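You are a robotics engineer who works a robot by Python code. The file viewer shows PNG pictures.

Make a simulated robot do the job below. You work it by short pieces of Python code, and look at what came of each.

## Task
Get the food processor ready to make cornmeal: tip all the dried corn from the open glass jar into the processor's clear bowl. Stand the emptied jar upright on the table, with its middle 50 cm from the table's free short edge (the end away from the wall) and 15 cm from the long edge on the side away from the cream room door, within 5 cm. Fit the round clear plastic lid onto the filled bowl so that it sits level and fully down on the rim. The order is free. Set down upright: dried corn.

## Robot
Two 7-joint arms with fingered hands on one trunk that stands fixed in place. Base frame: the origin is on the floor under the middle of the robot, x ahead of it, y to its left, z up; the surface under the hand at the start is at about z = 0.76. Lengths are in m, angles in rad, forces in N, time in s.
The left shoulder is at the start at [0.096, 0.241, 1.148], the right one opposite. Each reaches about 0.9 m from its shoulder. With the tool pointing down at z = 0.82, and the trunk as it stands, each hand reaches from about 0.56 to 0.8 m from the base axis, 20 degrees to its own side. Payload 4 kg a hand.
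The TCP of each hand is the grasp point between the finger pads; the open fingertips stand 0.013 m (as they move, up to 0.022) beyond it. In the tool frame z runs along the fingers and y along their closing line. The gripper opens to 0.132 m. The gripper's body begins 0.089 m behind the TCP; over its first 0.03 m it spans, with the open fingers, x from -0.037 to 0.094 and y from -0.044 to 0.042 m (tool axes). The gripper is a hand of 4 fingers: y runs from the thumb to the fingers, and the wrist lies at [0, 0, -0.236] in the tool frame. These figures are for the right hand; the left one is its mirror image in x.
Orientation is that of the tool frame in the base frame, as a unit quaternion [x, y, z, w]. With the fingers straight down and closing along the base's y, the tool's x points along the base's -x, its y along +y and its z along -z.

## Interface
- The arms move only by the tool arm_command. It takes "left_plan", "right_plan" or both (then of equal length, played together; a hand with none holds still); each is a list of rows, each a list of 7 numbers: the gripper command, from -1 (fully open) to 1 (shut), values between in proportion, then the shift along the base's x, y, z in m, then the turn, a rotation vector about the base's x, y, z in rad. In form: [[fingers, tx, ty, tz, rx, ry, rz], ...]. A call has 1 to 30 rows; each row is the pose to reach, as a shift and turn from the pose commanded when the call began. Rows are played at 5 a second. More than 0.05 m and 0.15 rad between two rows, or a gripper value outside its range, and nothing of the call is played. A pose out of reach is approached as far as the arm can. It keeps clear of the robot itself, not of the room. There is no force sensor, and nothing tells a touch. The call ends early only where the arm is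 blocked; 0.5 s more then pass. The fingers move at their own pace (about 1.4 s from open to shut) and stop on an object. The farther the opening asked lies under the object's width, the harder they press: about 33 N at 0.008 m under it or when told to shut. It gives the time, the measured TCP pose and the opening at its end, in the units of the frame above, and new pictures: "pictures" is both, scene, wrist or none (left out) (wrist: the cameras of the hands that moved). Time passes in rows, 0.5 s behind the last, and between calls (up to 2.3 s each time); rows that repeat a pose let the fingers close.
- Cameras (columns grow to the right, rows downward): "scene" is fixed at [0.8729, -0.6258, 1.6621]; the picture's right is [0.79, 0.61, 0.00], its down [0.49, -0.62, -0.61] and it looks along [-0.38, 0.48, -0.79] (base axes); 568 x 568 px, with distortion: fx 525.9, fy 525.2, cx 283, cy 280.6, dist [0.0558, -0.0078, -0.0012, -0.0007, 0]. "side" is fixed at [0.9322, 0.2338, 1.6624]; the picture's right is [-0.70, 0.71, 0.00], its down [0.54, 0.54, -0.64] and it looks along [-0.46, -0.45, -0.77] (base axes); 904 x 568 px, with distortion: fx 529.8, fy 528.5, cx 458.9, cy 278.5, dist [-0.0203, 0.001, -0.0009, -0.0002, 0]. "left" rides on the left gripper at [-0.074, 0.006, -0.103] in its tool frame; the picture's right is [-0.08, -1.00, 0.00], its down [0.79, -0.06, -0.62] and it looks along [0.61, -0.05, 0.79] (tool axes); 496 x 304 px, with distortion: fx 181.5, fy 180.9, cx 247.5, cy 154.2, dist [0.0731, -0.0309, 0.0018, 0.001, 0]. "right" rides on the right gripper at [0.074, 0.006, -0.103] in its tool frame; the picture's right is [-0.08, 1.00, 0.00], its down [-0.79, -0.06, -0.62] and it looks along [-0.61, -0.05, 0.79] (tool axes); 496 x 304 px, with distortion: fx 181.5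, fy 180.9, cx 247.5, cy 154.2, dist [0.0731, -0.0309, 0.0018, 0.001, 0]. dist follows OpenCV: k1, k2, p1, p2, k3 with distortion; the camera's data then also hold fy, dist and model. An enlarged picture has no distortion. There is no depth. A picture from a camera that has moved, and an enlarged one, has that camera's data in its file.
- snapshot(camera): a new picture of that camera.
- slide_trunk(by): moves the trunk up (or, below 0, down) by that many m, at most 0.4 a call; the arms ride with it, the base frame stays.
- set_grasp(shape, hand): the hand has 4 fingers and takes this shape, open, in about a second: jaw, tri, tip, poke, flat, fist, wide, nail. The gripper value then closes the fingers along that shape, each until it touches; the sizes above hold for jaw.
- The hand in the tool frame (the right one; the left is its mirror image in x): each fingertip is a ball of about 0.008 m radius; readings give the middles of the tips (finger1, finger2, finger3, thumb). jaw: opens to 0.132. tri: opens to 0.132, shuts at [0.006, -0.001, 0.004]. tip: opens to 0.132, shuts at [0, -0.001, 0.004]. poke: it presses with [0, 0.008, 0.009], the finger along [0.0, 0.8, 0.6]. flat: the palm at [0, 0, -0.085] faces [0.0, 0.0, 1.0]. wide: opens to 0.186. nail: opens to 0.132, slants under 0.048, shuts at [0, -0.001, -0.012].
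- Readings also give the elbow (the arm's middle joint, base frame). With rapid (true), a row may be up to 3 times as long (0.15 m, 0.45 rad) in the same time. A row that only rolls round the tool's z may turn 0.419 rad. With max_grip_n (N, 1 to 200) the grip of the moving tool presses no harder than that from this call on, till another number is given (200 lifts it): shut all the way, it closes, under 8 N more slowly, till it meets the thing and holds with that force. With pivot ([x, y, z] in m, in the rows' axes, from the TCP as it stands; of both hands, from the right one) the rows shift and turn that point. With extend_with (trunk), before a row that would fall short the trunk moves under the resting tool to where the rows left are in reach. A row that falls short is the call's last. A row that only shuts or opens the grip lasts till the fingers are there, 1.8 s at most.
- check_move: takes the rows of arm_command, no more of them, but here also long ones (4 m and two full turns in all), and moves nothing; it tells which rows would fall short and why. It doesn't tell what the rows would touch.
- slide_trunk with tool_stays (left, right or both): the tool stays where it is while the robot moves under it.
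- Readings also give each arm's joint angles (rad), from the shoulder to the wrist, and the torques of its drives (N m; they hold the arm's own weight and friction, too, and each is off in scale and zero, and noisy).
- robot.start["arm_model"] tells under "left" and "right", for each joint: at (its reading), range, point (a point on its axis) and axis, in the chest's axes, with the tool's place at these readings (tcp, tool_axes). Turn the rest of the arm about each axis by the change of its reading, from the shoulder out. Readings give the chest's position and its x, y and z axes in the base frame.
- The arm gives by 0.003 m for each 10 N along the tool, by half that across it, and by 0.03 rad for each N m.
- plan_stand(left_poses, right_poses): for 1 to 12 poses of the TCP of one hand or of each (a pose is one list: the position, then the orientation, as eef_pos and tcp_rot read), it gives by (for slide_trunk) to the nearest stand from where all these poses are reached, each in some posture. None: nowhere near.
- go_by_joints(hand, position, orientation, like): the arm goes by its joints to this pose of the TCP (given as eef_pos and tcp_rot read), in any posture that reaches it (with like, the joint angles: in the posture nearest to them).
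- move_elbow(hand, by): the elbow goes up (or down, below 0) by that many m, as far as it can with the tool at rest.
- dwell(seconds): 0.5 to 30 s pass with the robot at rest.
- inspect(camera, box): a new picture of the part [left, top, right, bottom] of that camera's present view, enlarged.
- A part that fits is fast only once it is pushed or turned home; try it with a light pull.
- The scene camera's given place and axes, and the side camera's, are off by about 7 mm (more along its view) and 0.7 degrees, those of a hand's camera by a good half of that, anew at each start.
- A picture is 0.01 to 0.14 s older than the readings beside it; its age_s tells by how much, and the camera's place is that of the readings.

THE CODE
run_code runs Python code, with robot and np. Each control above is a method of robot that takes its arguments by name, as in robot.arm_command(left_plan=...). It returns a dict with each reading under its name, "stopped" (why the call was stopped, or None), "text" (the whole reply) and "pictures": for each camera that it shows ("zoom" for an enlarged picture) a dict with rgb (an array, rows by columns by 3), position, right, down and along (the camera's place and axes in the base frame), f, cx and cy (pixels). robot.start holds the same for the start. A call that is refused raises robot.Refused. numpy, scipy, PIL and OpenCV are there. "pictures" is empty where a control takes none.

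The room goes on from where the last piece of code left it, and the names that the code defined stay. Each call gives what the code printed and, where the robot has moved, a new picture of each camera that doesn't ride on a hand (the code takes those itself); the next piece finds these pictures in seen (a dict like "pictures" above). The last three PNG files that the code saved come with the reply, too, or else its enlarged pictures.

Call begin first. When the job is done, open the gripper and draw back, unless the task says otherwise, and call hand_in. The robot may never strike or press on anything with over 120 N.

Request:
begin()

```text
The code runs in /workdir/runs/start0.
clock: 0.0
left_eef_pos: [0.4593, 0.0327, 1.1772]
left_tcp_rot: [-0.001, 1.0, 0.0, 0.0]
left_gripper_width: 0.1319
left_shape: jaw
left_fingertips: [[-0.0231, 0.074, 0.0056], [0.0001, 0.0736, 0.0051], [0.0233, 0.0737, 0.0044], [-0.0002, -0.0766, 0.0035]]
left_joint angles: [2.96, 0.105, 0.782, 1.639, -0.333, -1.325, 2.388]
left_joint torques: [10.02, 5.38, 2.91, -7.62, 0.02, 0.09, -0.1]
left_elbow: [0.232, 0.2569, 1.4606]
right_eef_pos: [0.4478, -0.4001, 1.2501]
right_tcp_rot: [0.001, 1.0, 0.0, 0.0]
right_gripper_width: 0.132
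right_shape: jaw
right_fingertips: [[0.0228, 0.0744, 0.005], [-0.0002, 0.0743, 0.0053], [-0.0224, 0.075, 0.0051], [-0.0001, -0.0747, 0.0045]]
right_joint angles: [2.96, -0.283, -0.918, 1.555, 0.452, -1.578, -2.431]
right_joint torques: [9.82, -1.62, -2.9, -5.98, -0.06, 0.0, -0.04]
right_elbow: [0.2302, -0.1683, 1.4553]
trunk travel left (down, up): [-0.162, 0.189]
chest position: [0.0762, -0.001, 1.151]
chest axes: [[0.9843, -0.0002, -0.1764], [0.0002, 1.0, 0.0], [0.1764, 0.0, 0.9843]]
at 0 s; pictures: scene, side
```

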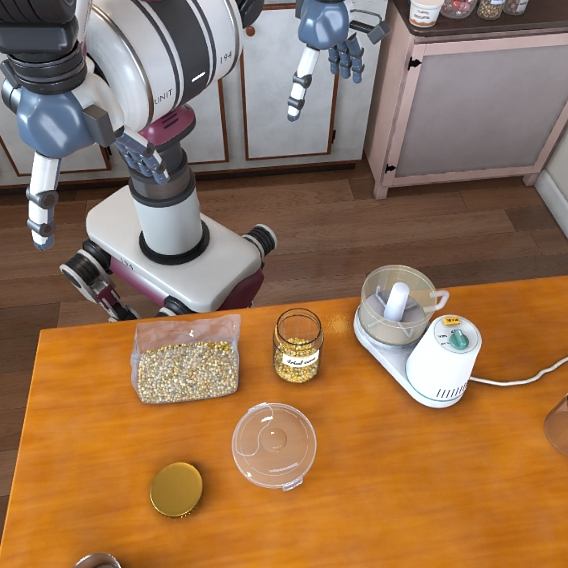

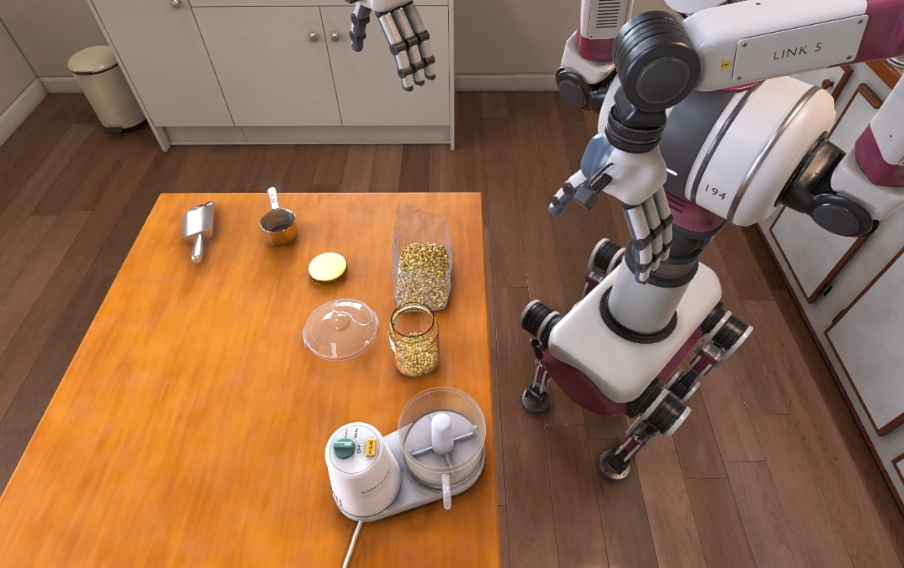

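```python
import numpy as np, cv2
from PIL import Image
print(robot.start.keys())
for k,v in robot.start['pictures'].items():
    print(k,{a:(b if a!='rgb' else b.shape) for a,b in v.items()})
print(robot.start['arm_model'])
def save(p,name):
    Image.fromarray(np.asarray(p['rgb']).astype(np.uint8)).save(name)
Z={}
r=robot.inspect(camera='scene',box=[340,250,500,410]); Z['sc_proc']=r['pictures']['zoom']; save(Z['sc_proc'],'a.png')
print({a:(b if a!='rgb' else b.shape) for a,b in Z['sc_proc'].items()})
r=robot.inspect(camera='scene',box=[220,390,330,500]); Z['sc_lid']=r['pictures']['zoom']; save(Z['sc_lid'],'b.png')
r=robot.inspect(camera='scene',box=[250,295,350,395]); Z['sc_jar']=r['pictures']['zoom']; save(Z['sc_jar'],'c.png')
```

```text
dict_keys(['stopped', 'text', 'clock', 'left_eef_pos', 'left_tcp_rot', 'left_gripper_width', 'left_shape', 'left_fingertips', 'left_joint angles', 'left_joint torques', 'left_elbow', 'right_eef_pos', 'right_tcp_rot', 'right_gripper_width', 'right_shape', 'right_fingertips', 'right_joint angles', 'right_joint torques', 'right_elbow', 'trunk travel left (down, up)', 'chest position', 'chest axes', 'pictures', 'arm_model'])
scene {'position': array([ 0.8729, -0.6258,  1.6621]), 'right': array([0.7893, 0.6141, 0.    ]), 'down': array([ 0.4856, -0.6241, -0.6122]), 'along': array([-0.3759,  0.4832, -0.7907]), 'f': 525.9, 'cx': 283.0, 'cy': 280.6, 'fy': 525.2, 'dist': array([ 0.0558, -0.0078, -0.0012, -0.0007,  0.    ]), 'model': 'radial', 'age_s': 0.127, 'rgb': (568, 568, 3)}
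right {'position': array([ 0.3721, -0.3934,  1.3526]), 'right': array([ 0.0775,  0.997 , -0.001 ]), 'down': array([ 0.7857, -0.0605,  0.6155]), 'along': array([ 0.6137, -0.0485, -0.7881]), 'f': 181.5, 'cx': 247.5, 'cy': 154.2, 'fy': 180.9, 'dist': array([ 0.0731, -0.0309,  0.0018,  0.001 ,  0.    ]), 'model': 'radial', 'age_s': 0.13, 'rgb': (304, 496, 3)}
left {'position': array([0.5323, 0.0387, 1.2794]), 'right': array([ 0.0768, -0.997 ,  0.0011]), 'down': array([-0.7854, -0.0598,  0.6162]), 'along': array([-0.6142, -0.0481, -0.7876]), 'f': 181.5, 'cx': 247.5, 'cy': 154.2, 'fy': 180.9, 'dist': array([ 0.0731, -0.0309,  0.0018,  0.001 ,  0.    ]), 'model': 'radial', 'age_s': 0.118, 'rgb': (304, 496, 3)}
side {'position': array([0.9322, 0.2338, 1.6624]), 'right': array([-0.7038,  0.7104,  0.    ]), 'down': array([ 0.5439,  0.5389, -0.6432]), 'along': array([-0.4569, -0.4527, -0.7657]), 'f': 529.8, 'cx': 458.9, 'cy': 278.5, 'fy': 528.5, 'dist': array([-0.0203,  0.001 , -0.0009, -0.0002,  0.    ]), 'model': 'radial', 'age_s': 0.137, 'rgb': (568, 904, 3)}
{'left': {'at': [2.96008, 0.10455, 0.78261, 1.63869, -0.33283, -1.32523, 2.38674], 'range': [[-1.15192, 2.96706], [-0.40143, 2.56563], [-2.56563, 2.56563], [0.03491, 2.51327], [-2.86234, 2.86234], [-2.00713, 2.00713], [-3.00197, 3.00197]], 'point': [[0.02, 0.1702, 0.0], [0.02, 0.2412, 0.0], [0.0385, 0.2519, 0.1007], [0.1033, 0.2557, 0.334], [0.1808, 0.1857, 0.3512], [0.3309, 0.0335, 0.325], [0.3407, 0.0335, 0.2709]], 'axis': [[0.0, -1.0, 0.0], [-0.9836, 0.0, 0.1806], [-0.1796, -0.1043, -0.9782], [0.6802, 0.7052, -0.2001], [-0.6969, 0.7068, 0.1219], [-0.7172, -0.685, -0.1285], [-0.1766, 0.0001, 0.9843]], 'slides': [False, False, False, False, False, False, False], 'tcp': [0.3727, 0.0334, 0.0924], 'tool_axes': [[-0.9843, 0.0003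, -0.1766], [0.0003, 1.0, -0.0001], [0.1766, -0.0001, -0.9843]]}, 'right': {'at': [2.96008, -0.28257, -0.91769, 1.55509, 0.45204, -1.57813, -2.43055], 'range': [[-1.15192, 2.96706], [-0.40143, 2.56563], [-2.56563, 2.56563], [0.03491, 2.51327], [-2.86234, 2.86234], [-2.00713, 2.00713], [-3.00197, 3.00197]], 'point': [[0.02, -0.1702, 0.0], [0.02, -0.2412, 0.0], [0.0379, -0.2125, 0.0973], [0.0989, -0.1687, 0.3275], [0.1688, -0.2368, 0.3686], [0.3067, -0.4001, 0.3951], [0.3164, -0.4002, 0.341]], 'axis': [[0.0, -1.0, 0.0], [0.9836, 0.0, -0.1806], [0.1734, 0.2788, 0.9446], [0.7506, 0.5835, -0.31], [0.6403, -0.7583, 0.123], [-0.7466, -0.6519, -0.1329], [0.1762, -0.0012, -0.9844]], 'slides': [False, False, False, False, False, False, False], 'tcp': [0.3484, -0.4004, 0.1624], 'tool_axes': [[-0.9844, 0.001, -0.1762], [0.0012, 1.0, -0.001], [0.1762, -0.0012, -0.9844]]}}
{'position': array([ 0.8729, -0.6258,  1.6621]), 'right': array([0.7893, 0.6141, 0.    ]), 'down': array([ 0.4856, -0.6241, -0.6122]), 'along': array([-0.3759,  0.4832, -0.7907]), 'f': 1869.2, 'cx': -199.5, 'cy': 108.6, 'age_s': 0.127, 'rgb': (568, 568, 3)}
at 0 s; pictures: a.png, b.png, c.png
```

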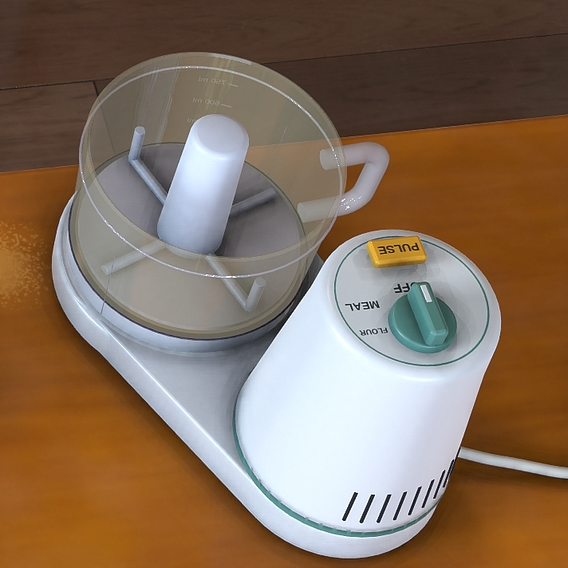

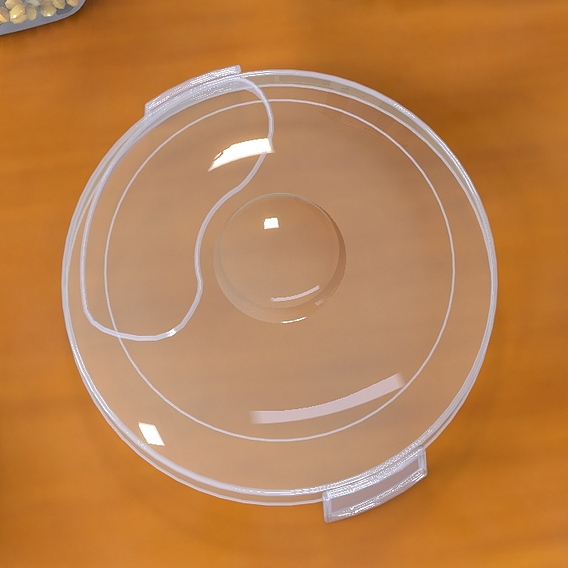

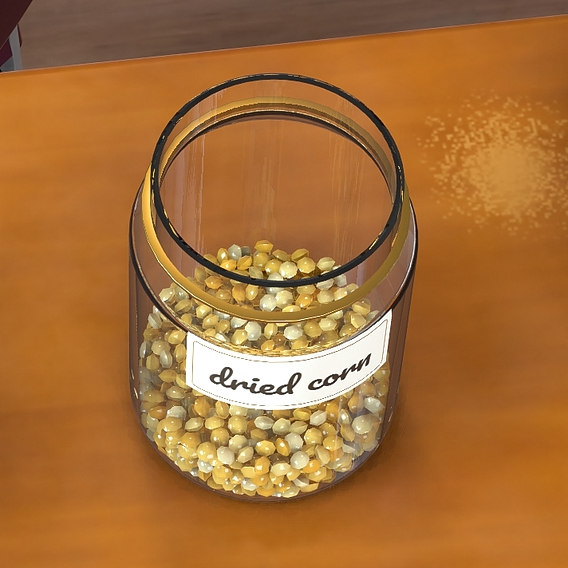

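```python
r=robot.inspect(camera='side',box=[310,370,510,530]); Z['sd_proc']=r['pictures']['zoom']; save(Z['sd_proc'],'a.png')
print({a:(b if a!='rgb' else b.shape) for a,b in Z['sd_proc'].items()})
r=robot.inspect(camera='side',box=[285,285,400,375]); Z['sd_lid']=r['pictures']['zoom']; save(Z['sd_lid'],'b.png')
r=robot.inspect(camera='side',box=[360,290,470,385]); Z['sd_jar']=r['pictures']['zoom']; save(Z['sd_jar'],'c.png')
```

```text
{'position': array([0.9322, 0.2338, 1.6624]), 'right': array([-0.7038,  0.7104,  0.    ]), 'down': array([ 0.5439,  0.5389, -0.6432]), 'along': array([-0.4569, -0.4527, -0.7657]), 'f': 1864.6, 'cx': 625.2, 'cy': -323.4, 'age_s': 0.137, 'rgb': (571, 904, 3)}
at 0 s; pictures: a.png, b.png, c.png
```

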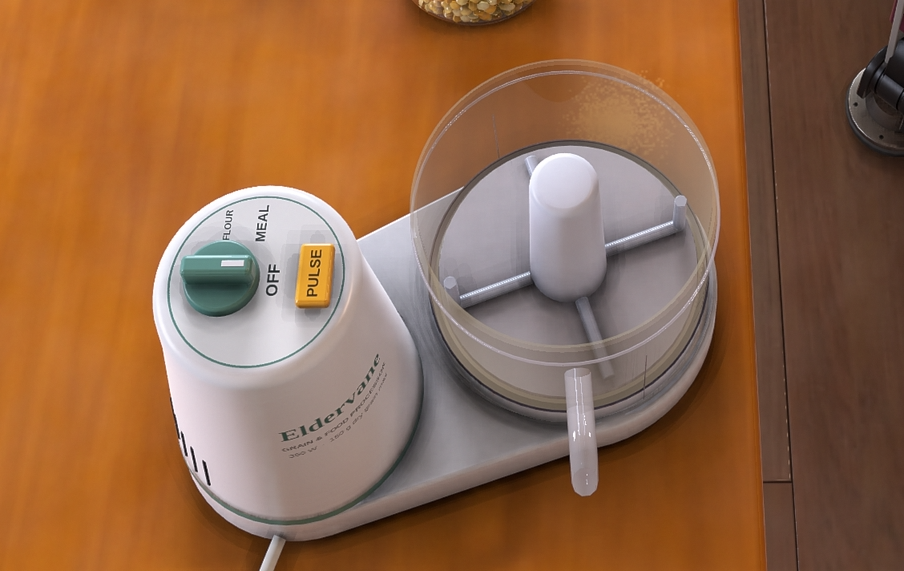

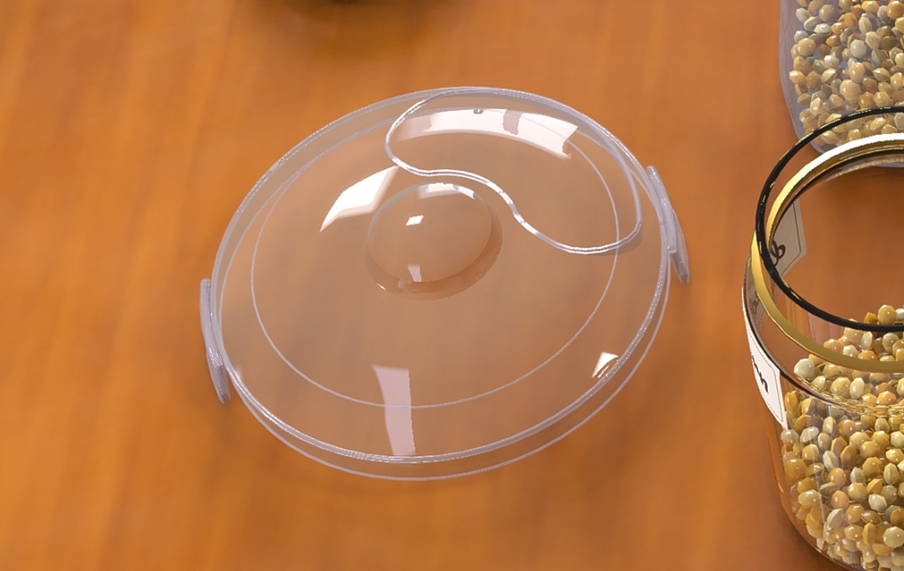

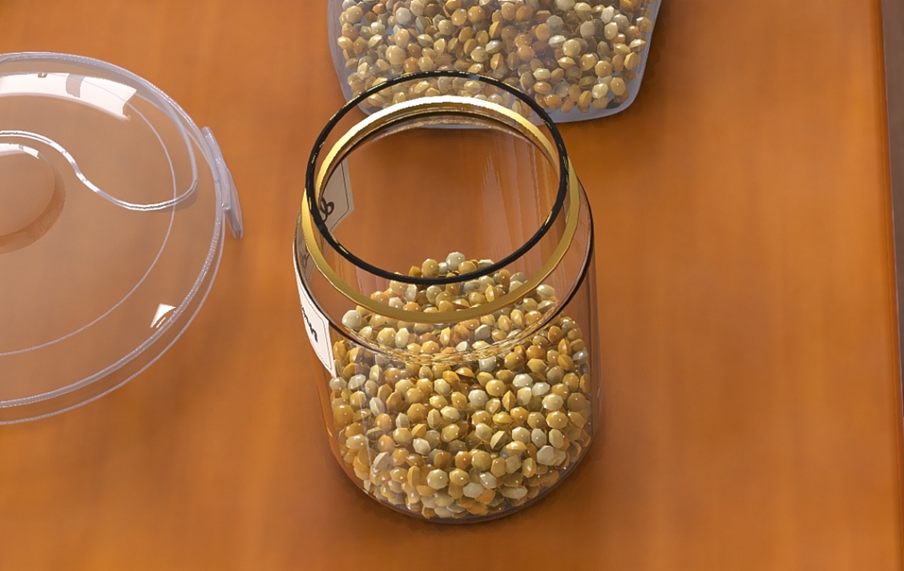

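```python
from scipy.optimize import least_squares
from scipy.spatial.transform import Rotation as Rot
def Kd(p):
    K=np.array([[p['f'],0,p['cx']],[0,p.get('fy',p['f']),p['cy']],[0,0,1.]])
    d=np.array(p.get('dist',np.zeros(5)),float) if p.get('dist',None) is not None else np.zeros(5)
    return K,d
def Rc(p): return np.array([p['right'],p['down'],p['along']],float)
def ray(p,u,v):
    K,d=Kd(p)
    n=cv2.undistortPointsIter(np.array([[[u,v]]],float),K,d,None,None,(cv2.TERM_CRITERIA_COUNT|cv2.TERM_CRITERIA_EPS,100,1e-9))[0,0]
    r=Rc(p).T@np.array([n[0],n[1],1.]); return np.array(p['position'],float),r/np.linalg.norm(r)
def onz(p,u,v,z):
    o,r=ray(p,u,v); return o+r*(z-o[2])/r[2]
def proj(p,X):
    X=np.atleast_2d(np.array(X,float)); K,d=Kd(p)
    c=(X-np.array(p['position']))@Rc(p).T
    return cv2.projectPoints(c,np.zeros(3),np.zeros(3),K,d)[0][:,0]
def tri(obs):
    A=np.zeros((3,3));b=np.zeros(3);L=[]
    for p,u,v in obs:
        o,r=ray(p,u,v);M=np.eye(3)-np.outer(r,r);A+=M;b+=M@o;L.append((M,o))
    X=np.linalg.solve(A,b)
    return X,[float(np.linalg.norm(M@(X-o))) for M,o in L]
np.set_printoptions(precision=4,suppress=True)
S0=robot.start['pictures']
sc,sd=S0['scene'],S0['side']
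print('corner',tri([(sc,41,329),(sd,480,193)]))
for u,v in [(41,329),(300,302),(567,276),(0,545),(20,430)]: print('sc',onz(sc,u,v,0.76))
for u,v in [(480,193),(161,194),(490,370),(499,567),(0,497)]: print('sd',onz(sd,u,v,0.76))
print('post',tri([(Z['sc_proc'],219,135),(Z['sd_proc'],564,178)]))
print('pulse',tri([(Z['sc_proc'],397,248),(Z['sd_proc'],315,274)]))
print('jar top',tri([(Z['sc_jar'],277,180),(Z['sd_jar'],437,177)]))
print('knob',tri([(Z['sc_lid'],278,253),(Z['sd_lid'],431,232)]))
save(S0['left'],'a.png');save(S0['right'],'b.png')
```

```text
corner (array([ 0.1408, -0.4692,  0.7562]), [0.0050728831455250515, 0.005072883145525001])
sc [ 0.1373 -0.4691  0.76  ]
sc [ 0.5073 -0.0976  0.76  ]
sc [0.9193 0.3105 0.76  ]
sc [ 0.4175 -0.7457  0.76  ]
sc [ 0.2843 -0.6196  0.76  ]
sd [ 0.1508 -0.464   0.76  ]
sd [ 0.7333 -1.0484  0.76  ]
sd [ 0.5166 -0.0929  0.76  ]
sd [0.7618 0.1516 0.76  ]
sd [ 1.275  -0.5076  0.76  ]
post (array([ 0.692 , -0.0379,  0.8926]), [0.0041683817117563375, 0.0041683817117560765])
pulse (array([ 0.8009, -0.0687,  0.9244]), [0.005465254975689452, 0.005465254975689189])
jar top (array([ 0.5926, -0.2165,  0.8871]), [0.0037748311895050264, 0.0037748311895048807])
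knob (array([ 0.6593, -0.3717,  0.793 ]), [0.003894127768612445, 0.003894127768612325])
at 0 s; pictures: a.png, b.png
```

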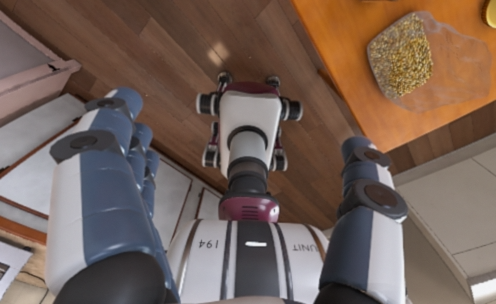

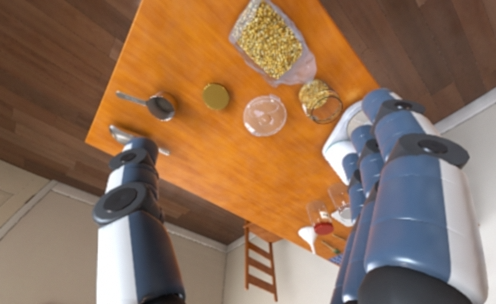

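```python
def fitcirc(p,pts,z):
    P=np.array([onz(p,u,v,z) for u,v in pts])[:,:2]
    f=lambda q: np.linalg.norm(P-q[:2],axis=1)-q[2]
    s=least_squares(f,[*P.mean(0),0.05]); return s.x,np.abs(s.fun).max()
jr_sc=[(270,75),(282,283),(153,180),(402,182)]
jr_sd=[(309,185),(566,172),(440,73),(435,281)]
for z in (0.88,0.887,0.895): print('jar',z,fitcirc(Z['sc_jar'],jr_sc,z),fitcirc(Z['sd_jar'],jr_sd,z))
bw_sc=[(79,160),(195,52),(347,180),(235,277),(130,70),(300,90)]
bw_sd=[(411,215),(565,60),(720,215),(565,365)]
for z in (0.89,0.90,0.91): print('bowl',z,fitcirc(Z['sc_proc'],bw_sc,z),fitcirc(Z['sd_proc'],bw_sd,z))
ld_sc=[(62,290),(280,70),(497,280),(280,500)]
ld_sd=[(212,305),(460,87),(672,250),(410,462)]
for z in (0.77,0.78): print('lid',z,fitcirc(Z['sc_lid'],ld_sc,z),fitcirc(Z['sd_lid'],ld_sd,z))
r=robot.inspect(camera='right',box=[0,130,200,304]); save(r['pictures']['zoom'],'a.png')
r=robot.inspect(camera='right',box=[200,0,400,150]); save(r['pictures']['zoom'],'b.png'); Z['r0']=r['pictures']['zoom']
r=robot.inspect(camera='left',box=[330,0,496,150]); save(r['pictures']['zoom'],'c.png'); Z['l0']=r['pictures']['zoom']
```

```text
jar 0.88 (array([ 0.5853, -0.2107,  0.0384]), np.float64(0.00019360016008245634)) (array([ 0.5929, -0.2206,  0.0388]), np.float64(0.00010778654329500481))
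jar 0.887 (array([ 0.5879, -0.2144,  0.0381]), np.float64(0.0001918673878938959)) (array([ 0.5959, -0.2165,  0.0384]), np.float64(0.00010682219542311466))
jar 0.895 (array([ 0.5908, -0.2186,  0.0377]), np.float64(0.00018988707681768385)) (array([ 0.5994, -0.2119,  0.038 ]), np.float64(0.00010572008352782714))
bowl 0.89 (array([ 0.6923, -0.0507,  0.0694]), np.float64(0.0018672614667098464)) (array([ 0.7034, -0.0295,  0.0688]), np.float64(0.0014412134544126154))
bowl 0.9 (array([ 0.6947, -0.0581,  0.0685]), np.float64(0.0018430772740733181)) (array([ 0.7064, -0.0261,  0.0679]), np.float64(0.0014225545537552287))
bowl 0.91 (array([ 0.697 , -0.0656,  0.0676]), np.float64(0.001818893083123413)) (array([ 0.7093, -0.0227,  0.067 ]), np.float64(0.0014038956543211967))
lid 0.77 (array([ 0.6545, -0.3698,  0.073 ]), np.float64(0.0003207606302678828)) (array([ 0.6616, -0.3734,  0.0737]), np.float64(6.808810013909927e-05))
lid 0.78 (array([ 0.6569, -0.3727,  0.0722]), np.float64(0.00031716506203732786)) (array([ 0.6646, -0.3666,  0.0729]), np.float64(6.732512277718428e-05))
at 0 s; pictures: a.png, b.png, c.png
```

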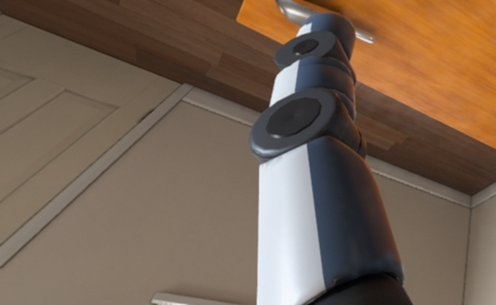

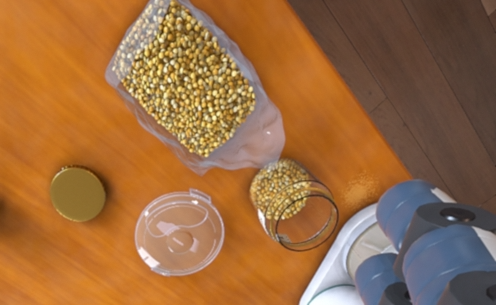

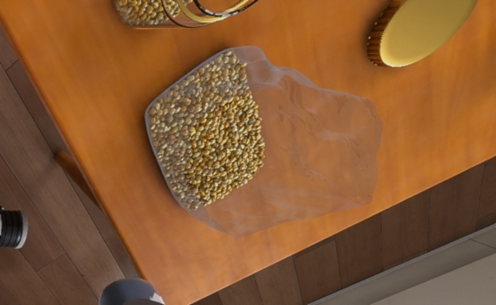

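```python
ST={'last':robot.start}
CMD={h:[np.array(robot.start[h+'_eef_pos'],float),Rot.from_quat(robot.start[h+'_tcp_rot'])] for h in('left','right')}
GR={'left':-1.,'right':-1.}
def upd(r):
    ST['last']=r; return r
def meas(h,r=None):
    r=r or ST['last']; return np.array(r[h+'_eef_pos'],float),Rot.from_quat(r[h+'_tcp_rot'])
def sync(h):
    p,R=meas(h); CMD[h]=[p,R]
def show(h,r=None):
    r=r or ST['last']; p,R=meas(h,r)
    print(h,'t',r['clock'],'stopped',r['stopped'],'pos',p,'err',p-CMD[h][0],'roterr',(R*CMD[h][1].inv()).as_rotvec(),'w',r[h+'_gripper_width'],'\n  q',r[h+'_joint angles'],'tau',r[h+'_joint torques'],'elbow',r[h+'_elbow'])
def interp(p0,R0,p1,R1,ds=0.04,da=0.13):
    rv=(R1*R0.inv()).as_rotvec()
    n=int(max(1,np.ceil(np.linalg.norm(p1-p0)/ds),np.ceil(np.linalg.norm(rv)/da)))
    return [(p0+(p1-p0)*i/n,Rot.from_rotvec(rv*i/n)*R0) for i in range(1,n+1)]
def rows_for(h,poses,g=None,base=None):
    p0,R0=base or CMD[h]; g=GR[h] if g is None else g
    return [[float(g),*map(float,p-p0),*map(float,(R*R0.inv()).as_rotvec())] for p,R in poses]
def play(h,poses,g=None,pictures=None,chunk=30,**kw):
    if g is not None: GR[h]=g
    for i in range(0,len(poses),chunk):
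        part=poses[i:i+chunk]
        a={h+'_plan':rows_for(h,part)}
        if pictures and i+chunk>=len(poses): a['pictures']=pictures
        r=upd(robot.arm_command(**a,**kw))
        if r['stopped']:
            print('STOPPED',r['stopped'],r['text'][:1500]); sync(h); return r
        CMD[h]=[np.array(part[-1][0]),part[-1][1]]
    return r
def move(h,p=None,R=None,g=None,ds=0.04,da=0.13,**kw):
    p=CMD[h][0] if p is None else np.array(p,float); R=CMD[h][1] if R is None else R
    return play(h,interp(*CMD[h],p,R,ds,da),g,**kw)
def frame(z,y):
    z=np.array(z,float);z/=np.linalg.norm(z);y=np.array(y,float);y-=z*(y@z);y/=np.linalg.norm(y)
    return Rot.from_matrix(np.array([np.cross(y,z),y,z]).T)
AM=robot.start['arm_model']
def fk(h,q,r=None):
    r=r or ST['last']; m=AM[h]
    Cp=np.array(r['chest position']);CR=np.array(r['chest axes']).T
    T=np.eye(4);pts=[]
    for i in range(7):
        pt=np.array(m['point'][i]);ax=np.array(m['axis'][i]);ax/=np.linalg.norm(ax)
        pts.append(T[:3,:3]@pt+T[:3,3])
        Ri=Rot.from_rotvec(ax*(q[i]-m['at'][i])).as_matrix();Ti=np.eye(4);Ti[:3,:3]=Ri;Ti[:3,3]=pt-Ri@pt;T=T@Ti
    p=T[:3,:3]@np.array(m['tcp'])+T[:3,3];R=T[:3,:3]@np.array(m['tool_axes']).T
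    return Cp+CR@p,Rot.from_matrix(CR@R),[Cp+CR@x for x in pts]
def ik(h,p,R,q0,r=None,w=0.003):
    lo,hi=np.array(AM[h]['range']).T
    def f(q):
        pp,RR,_=fk(h,q,r); return np.r_[pp-p,0.3*(RR*R.inv()).as_rotvec(),w*(q-q0)]
    s=least_squares(f,np.clip(q0,lo+1e-3,hi-1e-3),bounds=(lo,hi)); return s.x,np.linalg.norm(s.fun[:6])
print(fk('right',robot.start['right_joint angles'])[:1], fk('right',robot.start['right_joint angles'])[1].as_quat())
print('bag top',tri([(sc,137,322),(sd,399,206)]),tri([(sc,240,315),(sd,447,222)]))
print([onz(sc,u,v,0.76) for u,v in [(142,403),(238,392)]],[onz(sd,u,v,0.76) for u,v in [(397,307),(446,309)]])
r=robot.inspect(camera='scene',box=[115,290,265,420]); Z['sc_bag']=r['pictures']['zoom']; save(Z['sc_bag'],'a.png')
r=robot.inspect(camera='side',box=[340,190,520,320]); Z['sd_bag']=r['pictures']['zoom']; save(Z['sd_bag'],'b.png')
```

```text
(array([ 0.4477, -0.4015,  1.2495]),) [ 0.0004  1.     -0.001  -0.0001]
bag top (array([ 0.4348, -0.4081,  0.9588]), [0.02329626304372094, 0.023296263043721]) (array([ 0.4853, -0.2817,  0.9677]), [0.04195461468592712, 0.04195461468592716])
[array([ 0.4148, -0.4564,  0.76  ]), array([ 0.5392, -0.333 ,  0.76  ])] [array([ 0.5429, -0.3374,  0.76  ]), array([ 0.4732, -0.2595,  0.76  ])]
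at 0 s; pictures: a.png, b.png
```

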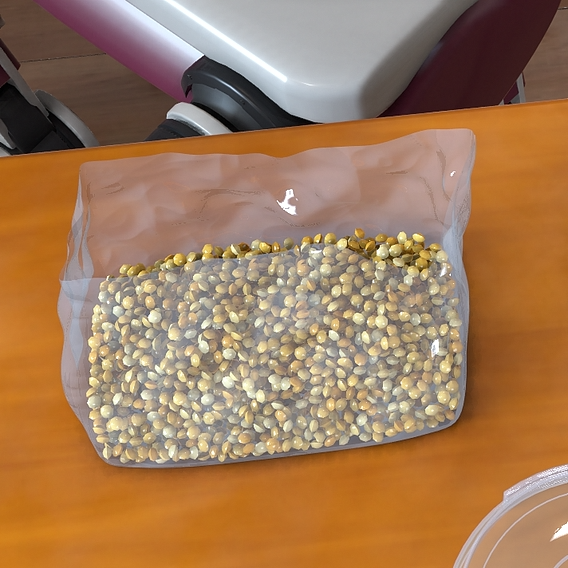

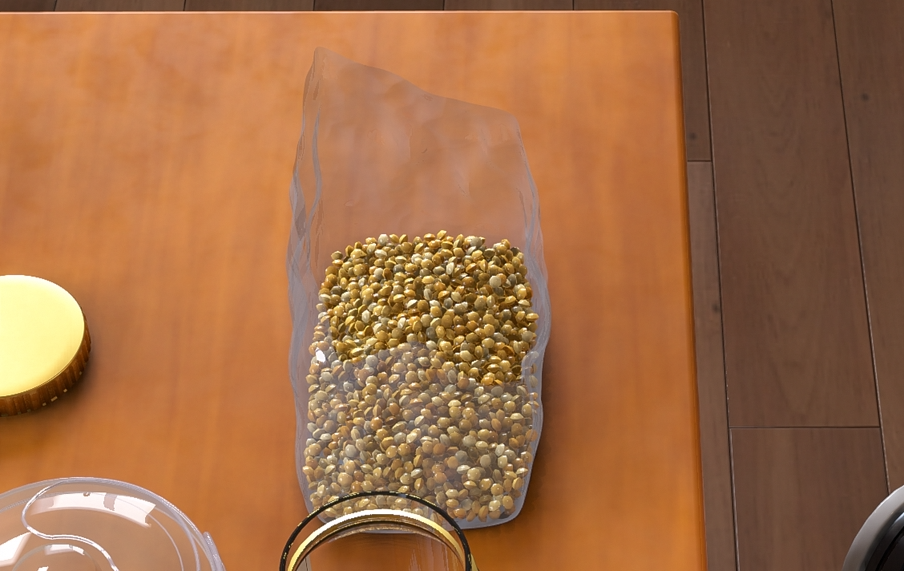

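```python
U=np.array([1,1,0])/np.sqrt(2); V=np.array([1,-1,0])/np.sqrt(2); EZ=np.array([0,0,1.])
JAR=np.array([0.5925,-0.2160,0.76]); BOWL=np.array([0.694,-0.040,0.885])
def gframe(h,az,pitch=0):
    a=np.radians(az);pt=np.radians(pitch);z=np.array([np.cos(a)*np.cos(pt),np.sin(a)*np.cos(pt),-np.sin(pt)]);l=np.array([-np.sin(a),np.cos(a),0])
    return frame(z,l if h=='left' else -l),np.array([np.cos(a),np.sin(a),0]),l
for h in('left','right'):
  for az in (-45,):
    R0,zd,l=gframe(h,az)
    q=np.array(ST['last'][h+'_joint angles'])
    path=interp(*CMD[h],JAR-zd*0.12+EZ*0.25,R0,0.05,0.2)
    for p,R in path: q,e=ik(h,p,R,q)
    print(h,az,'pre',q,round(e,4))
    for p in (JAR-zd*0.12+EZ*0.07,JAR+EZ*0.07,JAR+EZ*0.2):
        q,e=ik(h,p,R0,q); print('  g',q,round(e,4),fk(h,q)[2][3])
    for t in range(0,181,30):
        R=Rot.from_rotvec(-zd*np.radians(t))*R0
        p=BOWL-l*0.03-R.apply([1 if h=='right' else -1,0,0])*0.06+EZ*0.06
        q,e=ik(h,p,R,q); print('  ',t,q,round(e,4),fk(h,q)[2][3])
```

```text
left -45 pre [ 2.4326 -0.4014  0.515   2.2262 -0.1605  1.5675  1.4017] 0.0
  g [ 1.7996 -0.4014  0.2912  1.8357 -0.3581  1.6759  1.242 ] 0.0 [0.4095 0.098  1.1344]
  g [ 1.7279 -0.4014  0.4091  1.4161 -0.3721  1.29    1.2315] 0.0 [0.4065 0.0949 1.1132]
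  g [ 2.0928 -0.3225  0.5975  1.7216 -0.2624  1.2426  1.1849] 0.0 [0.4057 0.1152 1.2319]
   0 [ 1.9291 -0.084   0.3031  1.5954 -0.6506  1.2705  1.4428] 0.0 [0.4368 0.2023 1.1803]
   30 [ 1.9025  0.005   0.4675  1.664  -0.6751  1.2124  1.7857] 0.0 [0.4393 0.2282 1.1734]
   60 [ 1.8806  0.1078  0.6356  1.7437 -0.6813  1.1348  2.1286] 0.0 [0.4393 0.2591 1.1685]
   90 [ 1.8506  0.2247  0.8058  1.8135 -0.6716  1.0309  2.4798] 0.0 [0.4358 0.2952 1.1612]
   120 [ 1.7981  0.3483  0.9804  1.8549 -0.6521  0.8987  2.8441] 0.0 [0.4276 0.3335 1.147 ]
   150 [ 1.5382  0.5098  1.3764  1.8566 -0.578   0.6463  3.002 ] 0.0001 [0.4019 0.3815 1.0762]
   180 [ 1.2271  0.5439  1.8063  1.8181 -0.3124  0.4267  3.002 ] 0.0 [0.3674 0.3924 0.9997]
right -45 pre [ 2.3443 -0.4014  0.6903  2.0503 -1.6946 -1.9244 -1.7146] 0.0
  g [ 1.7563 -0.4014  0.458   1.6953 -1.939  -2.0071 -1.6319] 0.0116 [ 0.4068 -0.0958  1.1227]
  g [ 1.7961 -0.2686  0.301   1.6327 -2.0886 -1.8289 -1.7004] 0.0 [ 0.4254 -0.1425  1.1342]
  g [ 2.1642 -0.1987  0.4449  1.9331 -2.0316 -1.8382 -1.7742] 0.0 [ 0.4124 -0.1618  1.2573]
   0 [ 1.7164 -0.4014  0.5632  1.0755 -2.2101 -1.8481 -2.2445] 0.0001 [ 0.4045 -0.0933  1.1119]
   30 [ 1.8159 -0.3887  0.5253  1.268  -2.1113 -1.8616 -2.6429] 0.0 [ 0.4088 -0.0981  1.1423]
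   60 [ 1.9636 -0.4014  0.4787  1.4885 -1.9933 -1.8246 -3.002 ] 0.0136 [ 0.405  -0.0953  1.1875]
   90 [ 2.1365 -0.4014  0.3975  1.9059 -1.997  -1.7698 -3.002 ] 0.1148 [ 0.3947 -0.0974  1.2394]
   120 [ 2.217  -0.4014  0.2567  2.2176 -2.1583 -1.746  -3.002 ] 0.2292 [ 0.3883 -0.1011  1.2627]
   150 [ 2.5741 -0.4014 -0.0849  2.2542 -2.8623 -0.9732 -3.002 ] 0.3414 [ 0.333  -0.1105  1.36  ]
   180 [ 2.7333 -0.4014  0.0075  2.1131 -2.8623 -0.4219 -3.002 ] 0.4626 [ 0.2958 -0.108   1.3939]
at 0 s; pictures: none, as the robot has not moved
```

```python
RG,zd,l=gframe('left',-45)
p=JAR-V*0.11+EZ*0.34
q,e=ik('left',p,RG,np.array([2.4,-0.2,0.6,2.1,-0.2,1.4,1.3])); print(q,e)
r=upd(robot.go_by_joints(hand='left',position=p.tolist(),orientation=RG.as_quat().tolist(),like=q.tolist()))
CMD['left']=[p,RG]; show('left'); print(r['text'])
r=robot.snapshot(camera='left'); L1=r['pictures']['left']; save(L1,'a.png')
```

```text
[ 2.6032 -0.1542  0.7068  2.279  -0.1351  1.3195  1.2567] 1.679335668009709e-05
left t 3.6 stopped None pos [ 0.5141 -0.1384  1.1001] err [-0.0006 -0.0002  0.0001] roterr [-0.0008  0.0018  0.0031] w 0.1319 
  q [2.602, -0.15, 0.716, 2.279, -0.129, 1.316, 1.248] tau [11.02, 7.27, 3.38, -3.81, -0.3, 1.5, -0.1] elbow [0.3323, 0.1701, 1.386]
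clock: 3.6
left_eef_pos: [0.5141, -0.1384, 1.1001]
left_tcp_rot: [0.269, 0.654, -0.27, 0.653]
left_gripper_width: 0.1319
left_shape: jaw
left_fingertips: [[-0.0231, 0.074, 0.0056], [0.0001, 0.0736, 0.0051], [0.0233, 0.0737, 0.0044], [-0.0002, -0.0766, 0.0035]]
left_joint angles: [2.602, -0.15, 0.716, 2.279, -0.129, 1.316, 1.248]
left_joint torques: [11.02, 7.27, 3.38, -3.81, -0.3, 1.5, -0.1]
left_elbow: [0.3323, 0.1701, 1.386]
right_eef_pos: [0.4481, -0.4002, 1.25]
right_tcp_rot: [0.001, 1.0, 0.0, 0.0]
right_gripper_width: 0.132
right_shape: jaw
right_fingertips: [[0.0228, 0.0744, 0.005], [-0.0002, 0.0743, 0.0053], [-0.0224, 0.075, 0.0051], [-0.0001, -0.0747, 0.0045]]
right_joint angles: [2.964, -0.283, -0.918, 1.555, 0.452, -1.58, -2.431]
right_joint torques: [9.31, -1.53, -2.81, -6.18, -0.04, -0.06, -0.07]
right_elbow: [0.2302, -0.1683, 1.4553]
trunk travel left (down, up): [-0.162, 0.189]
chest position: [0.0766, -0.0014, 1.1502]
chest axes: [[0.984, 0.0, -0.1783], [0.0, 1.0, 0.0], [0.1783, 0.0, 0.984]]
at 4 s; pictures: scene, side, a.png
```

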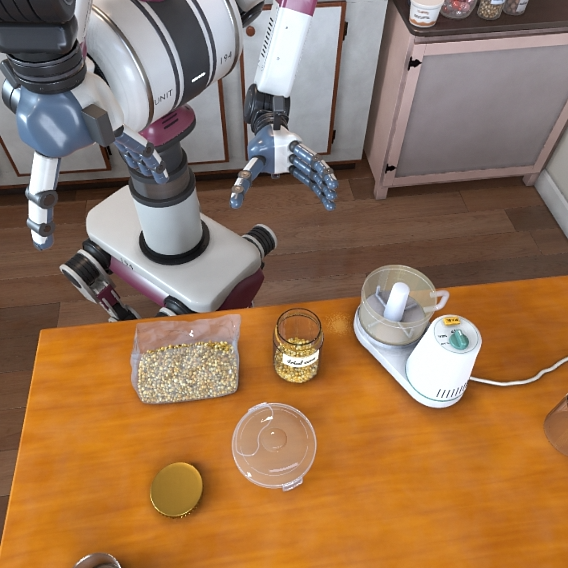

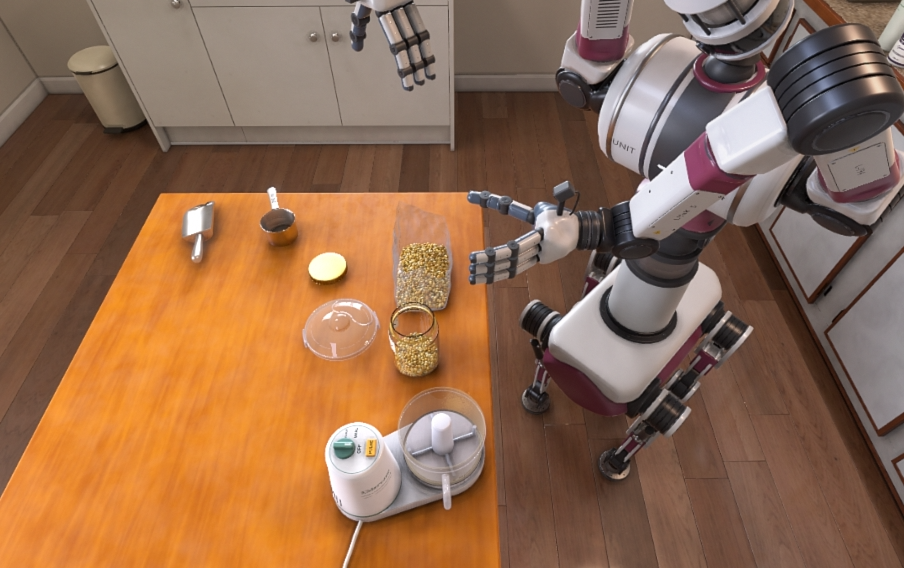

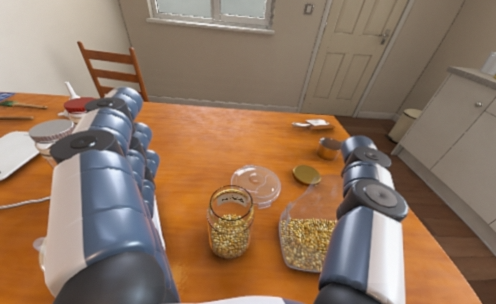

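```python
def zoom_at(cam,X,half,name=None,full=None,aspect=None):
    full=full or robot.snapshot(camera=cam)['pictures'][cam]
    u,v=proj(full,X)[0];H,W=full['rgb'].shape[:2]
    hw=half*(aspect or W/H)
    box=[int(max(0,u-hw)),int(max(0,v-half)),int(min(W,u+hw)),int(min(H,v+half))]
    z=robot.inspect(camera=cam,box=box)['pictures']['zoom']
    if name: save(z,name)
    return z
def up(p,name,s=2):
    im=Image.fromarray(np.asarray(p['rgb']).astype(np.uint8)); im.resize((im.width*s,im.height*s),Image.LANCZOS).save(name)
b=BOWL.copy();b[2]=0
move('left',b-V*0.11+EZ*1.08); show('left')
Z['b1']=zoom_at('left',BOWL-EZ*0.02,55); up(Z['b1'],'a.png')
move('left',b-V*0.13+EZ*0.95); show('left')
Z['b2']=zoom_at('left',BOWL-EZ*0.03,70); up(Z['b2'],'b.png')
move('left',b-V*0.16+EZ*0.85); show('left')
Z['b3']=zoom_at('left',BOWL-EZ*0.04,70); up(Z['b3'],'c.png')
```

```text
left t 5.3 stopped None pos [0.6174 0.0381 1.0808] err [0.0012 0.0003 0.0008] roterr [ 0.0005  0.0013 -0.0008] w 0.1319 
  q [2.522, 0.23, 0.267, 2.164, -0.775, 1.171, 1.47] tau [13.45, -0.88, 3.75, -3.23, 0.0, 1.49, -0.19] elbow [0.3531, 0.312, 1.3633]
left t 6.6 stopped None pos [0.6019 0.0515 0.9503] err [-0.0002 -0.0004  0.0003] roterr [-0.0018 -0.0008  0.0005] w 0.1319 
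  q [2.159, 0.208, 0.22, 2.056, -0.857, 1.396, 1.339] tau [15.1, 0.54, 3.18, -0.58, -0.11, 1.41, -0.08] elbow [0.4164, 0.304, 1.2561]
left t 7.7 stopped None pos [0.5828 0.0725 0.848 ] err [ 0.0019 -0.0006 -0.002 ] roterr [-0.0018 -0.0008  0.0005] w 0.1319 
  q [1.871, 0.206, 0.173, 1.887, -0.942, 1.522, 1.3] tau [15.21, 0.45, 2.75, 0.6, -0.15, 1.42, -0.1] elbow [0.434, 0.306, 1.1567]
at 8 s; pictures: scene, side, a.png, b.png, c.png
```

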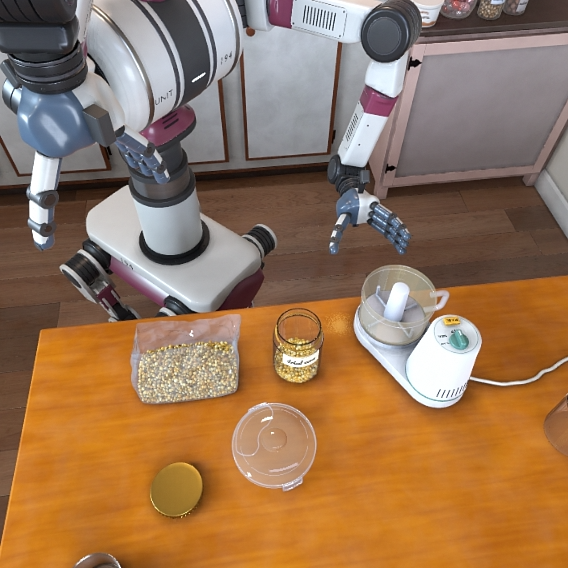

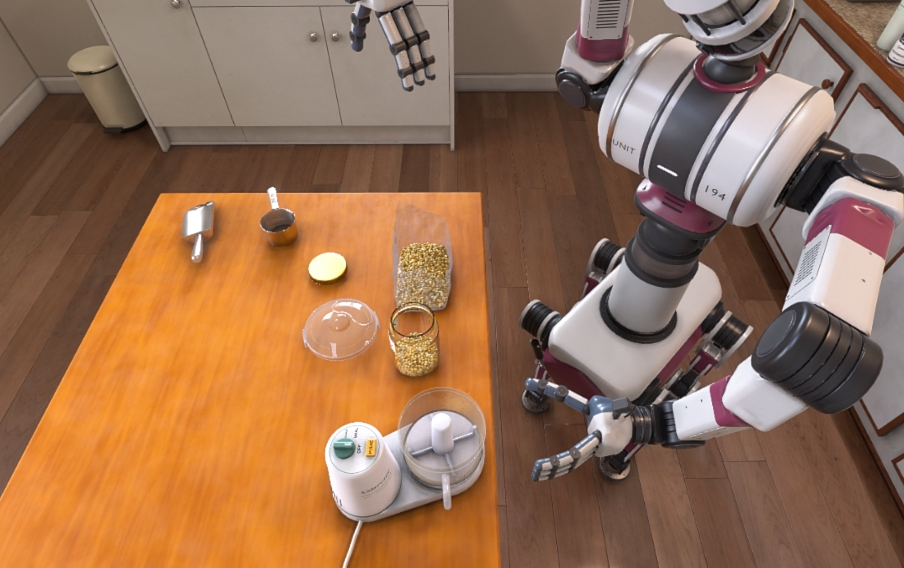

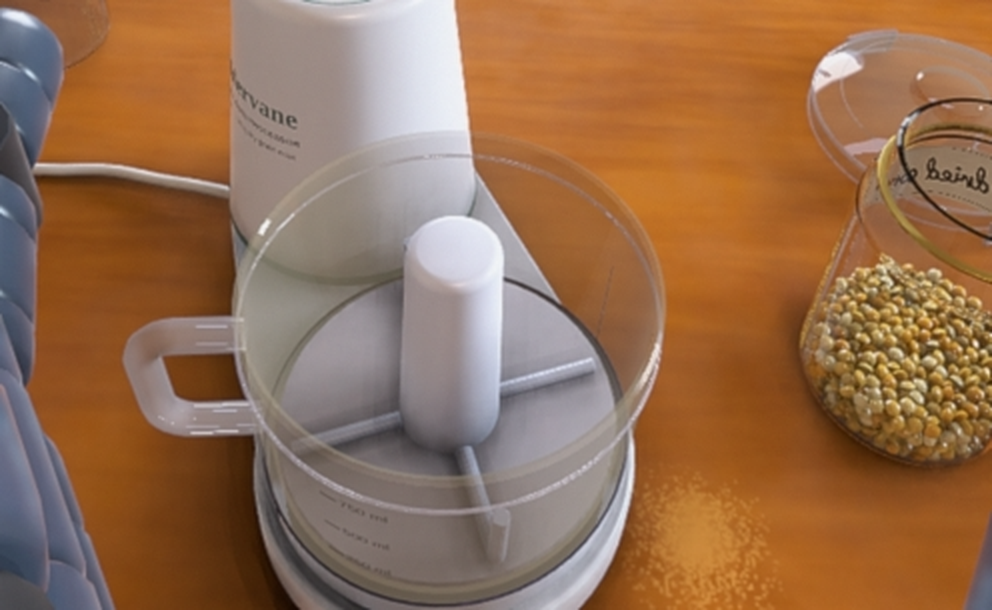

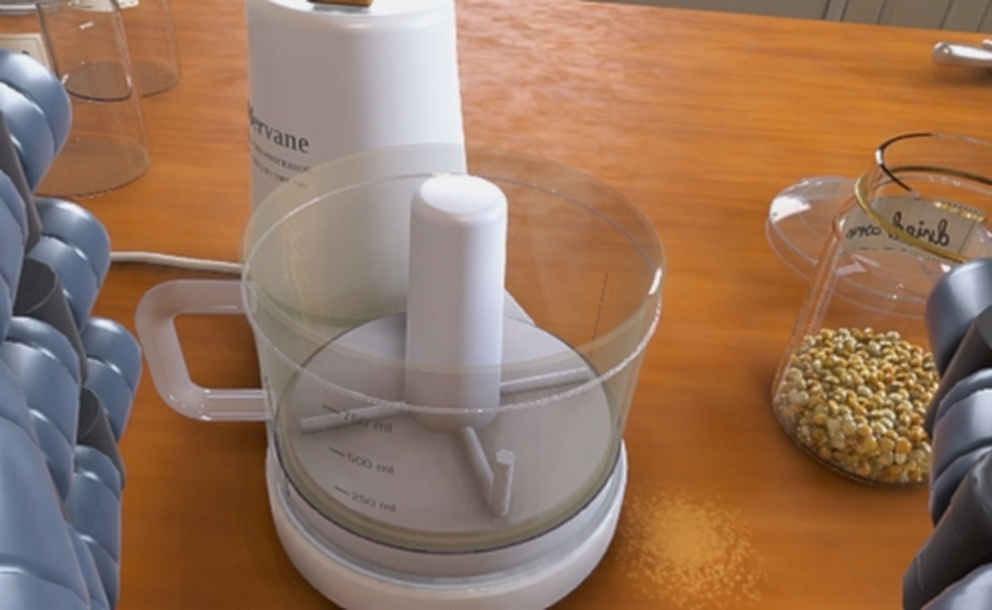

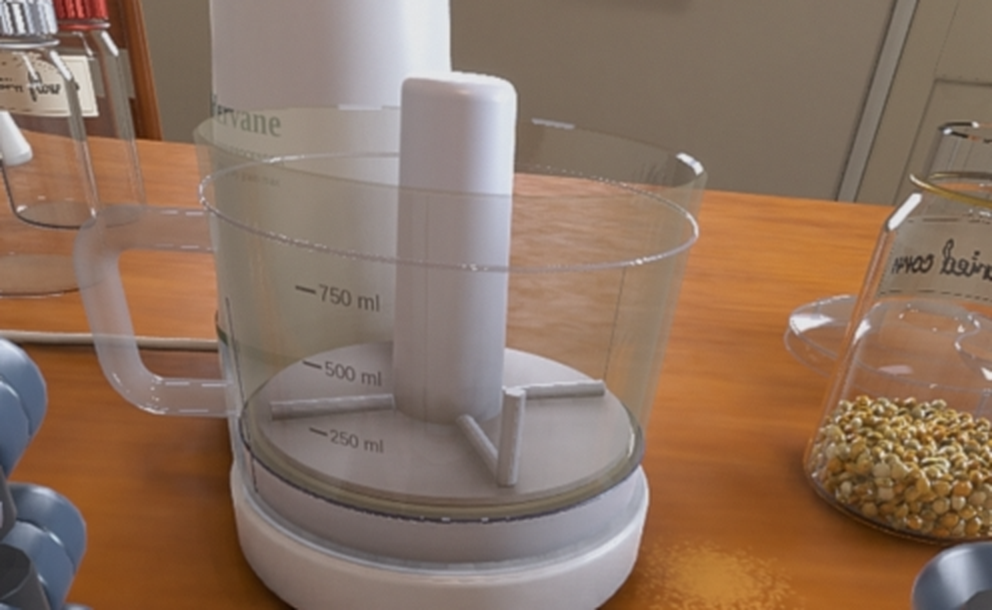

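```python
def h2(pts): return [(u/2-0.25,v/2-0.25) for u,v in pts]
def circ3(c,r,n=180):
    t=np.linspace(0,2*np.pi,n,endpoint=False); return np.c_[c[0]+r*np.cos(t),c[1]+r*np.sin(t),np.full(n,c[2])]
def curve_dist(P,pts):
    A=P;B=np.roll(P,-1,0);D=B-A;out=[]
    for x in np.array(pts,float):
        t=np.clip(((x-A)*D).sum(1)/(D*D).sum(1),0,1);E=x-(A+D*t[:,None]);d=np.linalg.norm(E,axis=1);i=d.argmin()
        out.append(d[i]*np.sign(D[i,0]*E[i,1]-D[i,1]*E[i,0]))
    return np.array(out)
def fit3(obs,x0):
    f=lambda q: np.concatenate([curve_dist(proj(p,circ3(q[:3],q[3])),pts) for p,pts in obs])
    s=least_squares(f,x0,x_scale=0.01); return s.x,np.sqrt((s.fun**2).mean())
ring=[(Z['b1'],h2([(450,155),(265,227),(270,432),(330,485),(450,511),(580,470),(655,360)])),
(Z['b2'],h2([(450,173),(290,207),(244,280),(300,370),(450,411),(590,385),(660,300)])),
(Z['b3'],h2([(201,190),(270,160),(470,267),(660,258),(697,232),(270,238),(370,152)]))]
rim=[(Z['b1'],h2([(450,131),(600,178),(666,300),(450,478),(235,290)])),(Z['b2'],h2([(450,142),(610,185),(666,265),(243,240),(450,372)])),(Z['b3'],h2([(194,132),(706,172),(555,122),(365,106),(450,195)]))]
print('ring',fit3(ring,[0.694,-0.04,0.87,0.068]));print('rim',fit3(rim,[0.694,-0.04,0.885,0.068]))
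print('post',tri([(Z[k],*h2([x])[0]) for k,x in (('b1',(455,250)),('b2',(459,192)),('b3',(459,80)))]))
j=JAR.copy();j[2]=0
move('left',b-V*0.16+EZ*0.97)
move('left',j-V*0.11+EZ*1.02); show('left')
Z['j1']=zoom_at('left',JAR+EZ*0.07,60); up(Z['j1'],'a.png')
move('left',j-V*0.14+EZ*0.90); show('left')
Z['j2']=zoom_at('left',JAR+EZ*0.07,70); up(Z['j2'],'b.png')
move('left',j-V*0.14+EZ*0.825); show('left')
Z['j3']=zoom_at('left',JAR+EZ*0.065,70); up(Z['j3'],'c.png')
```

```text
ring (array([ 0.7029, -0.0268,  0.8729,  0.07  ]), np.float64(1.5102323529422885))
rim (array([ 0.7015, -0.0266,  0.8874,  0.0683]), np.float64(0.9511241663236926))
post (array([ 0.701 , -0.0257,  0.9024]), [0.00048026748936455944, 0.0006861317527765406, 0.000636257090037162])
left t 10.5 stopped None pos [ 0.5144 -0.1416  1.021 ] err [-0.0003 -0.0034  0.001 ] roterr [-0.0002  0.0032  0.0036] w 0.1319 
  q [2.251, -0.12, 0.695, 2.194, -0.265, 1.438, 1.045] tau [13.17, 5.41, 4.55, -1.04, -0.66, 1.24, -0.08] elbow [0.4043, 0.1795, 1.2917]
left t 11.8 stopped None pos [ 0.4925 -0.1185  0.9009] err [-0.001  -0.0015  0.0009] roterr [-0.0032 -0.0002  0.0018] w 0.1319 
  q [1.908, -0.168, 0.513, 2.073, -0.468, 1.623, 1.002] tau [13.32, 1.35, 4.9, 0.89, -0.53, 1.22, -0.11] elbow [0.4347, 0.169, 1.1765]
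left t 12.7 stopped None pos [ 0.4917 -0.1172  0.8251] err [-0.0018 -0.0002  0.0001] roterr [-0.0013  0.0005 -0.    ] w 0.1319 
  q [1.682, -0.157, 0.454, 1.876, -0.583, 1.609, 0.984] tau [12.99, 0.41, 4.24, 1.14, -0.57, 1.22, -0.09] elbow [0.4308, 0.1764, 1.0984]
at 13 s; pictures: scene, side, a.png, b.png, c.png
```

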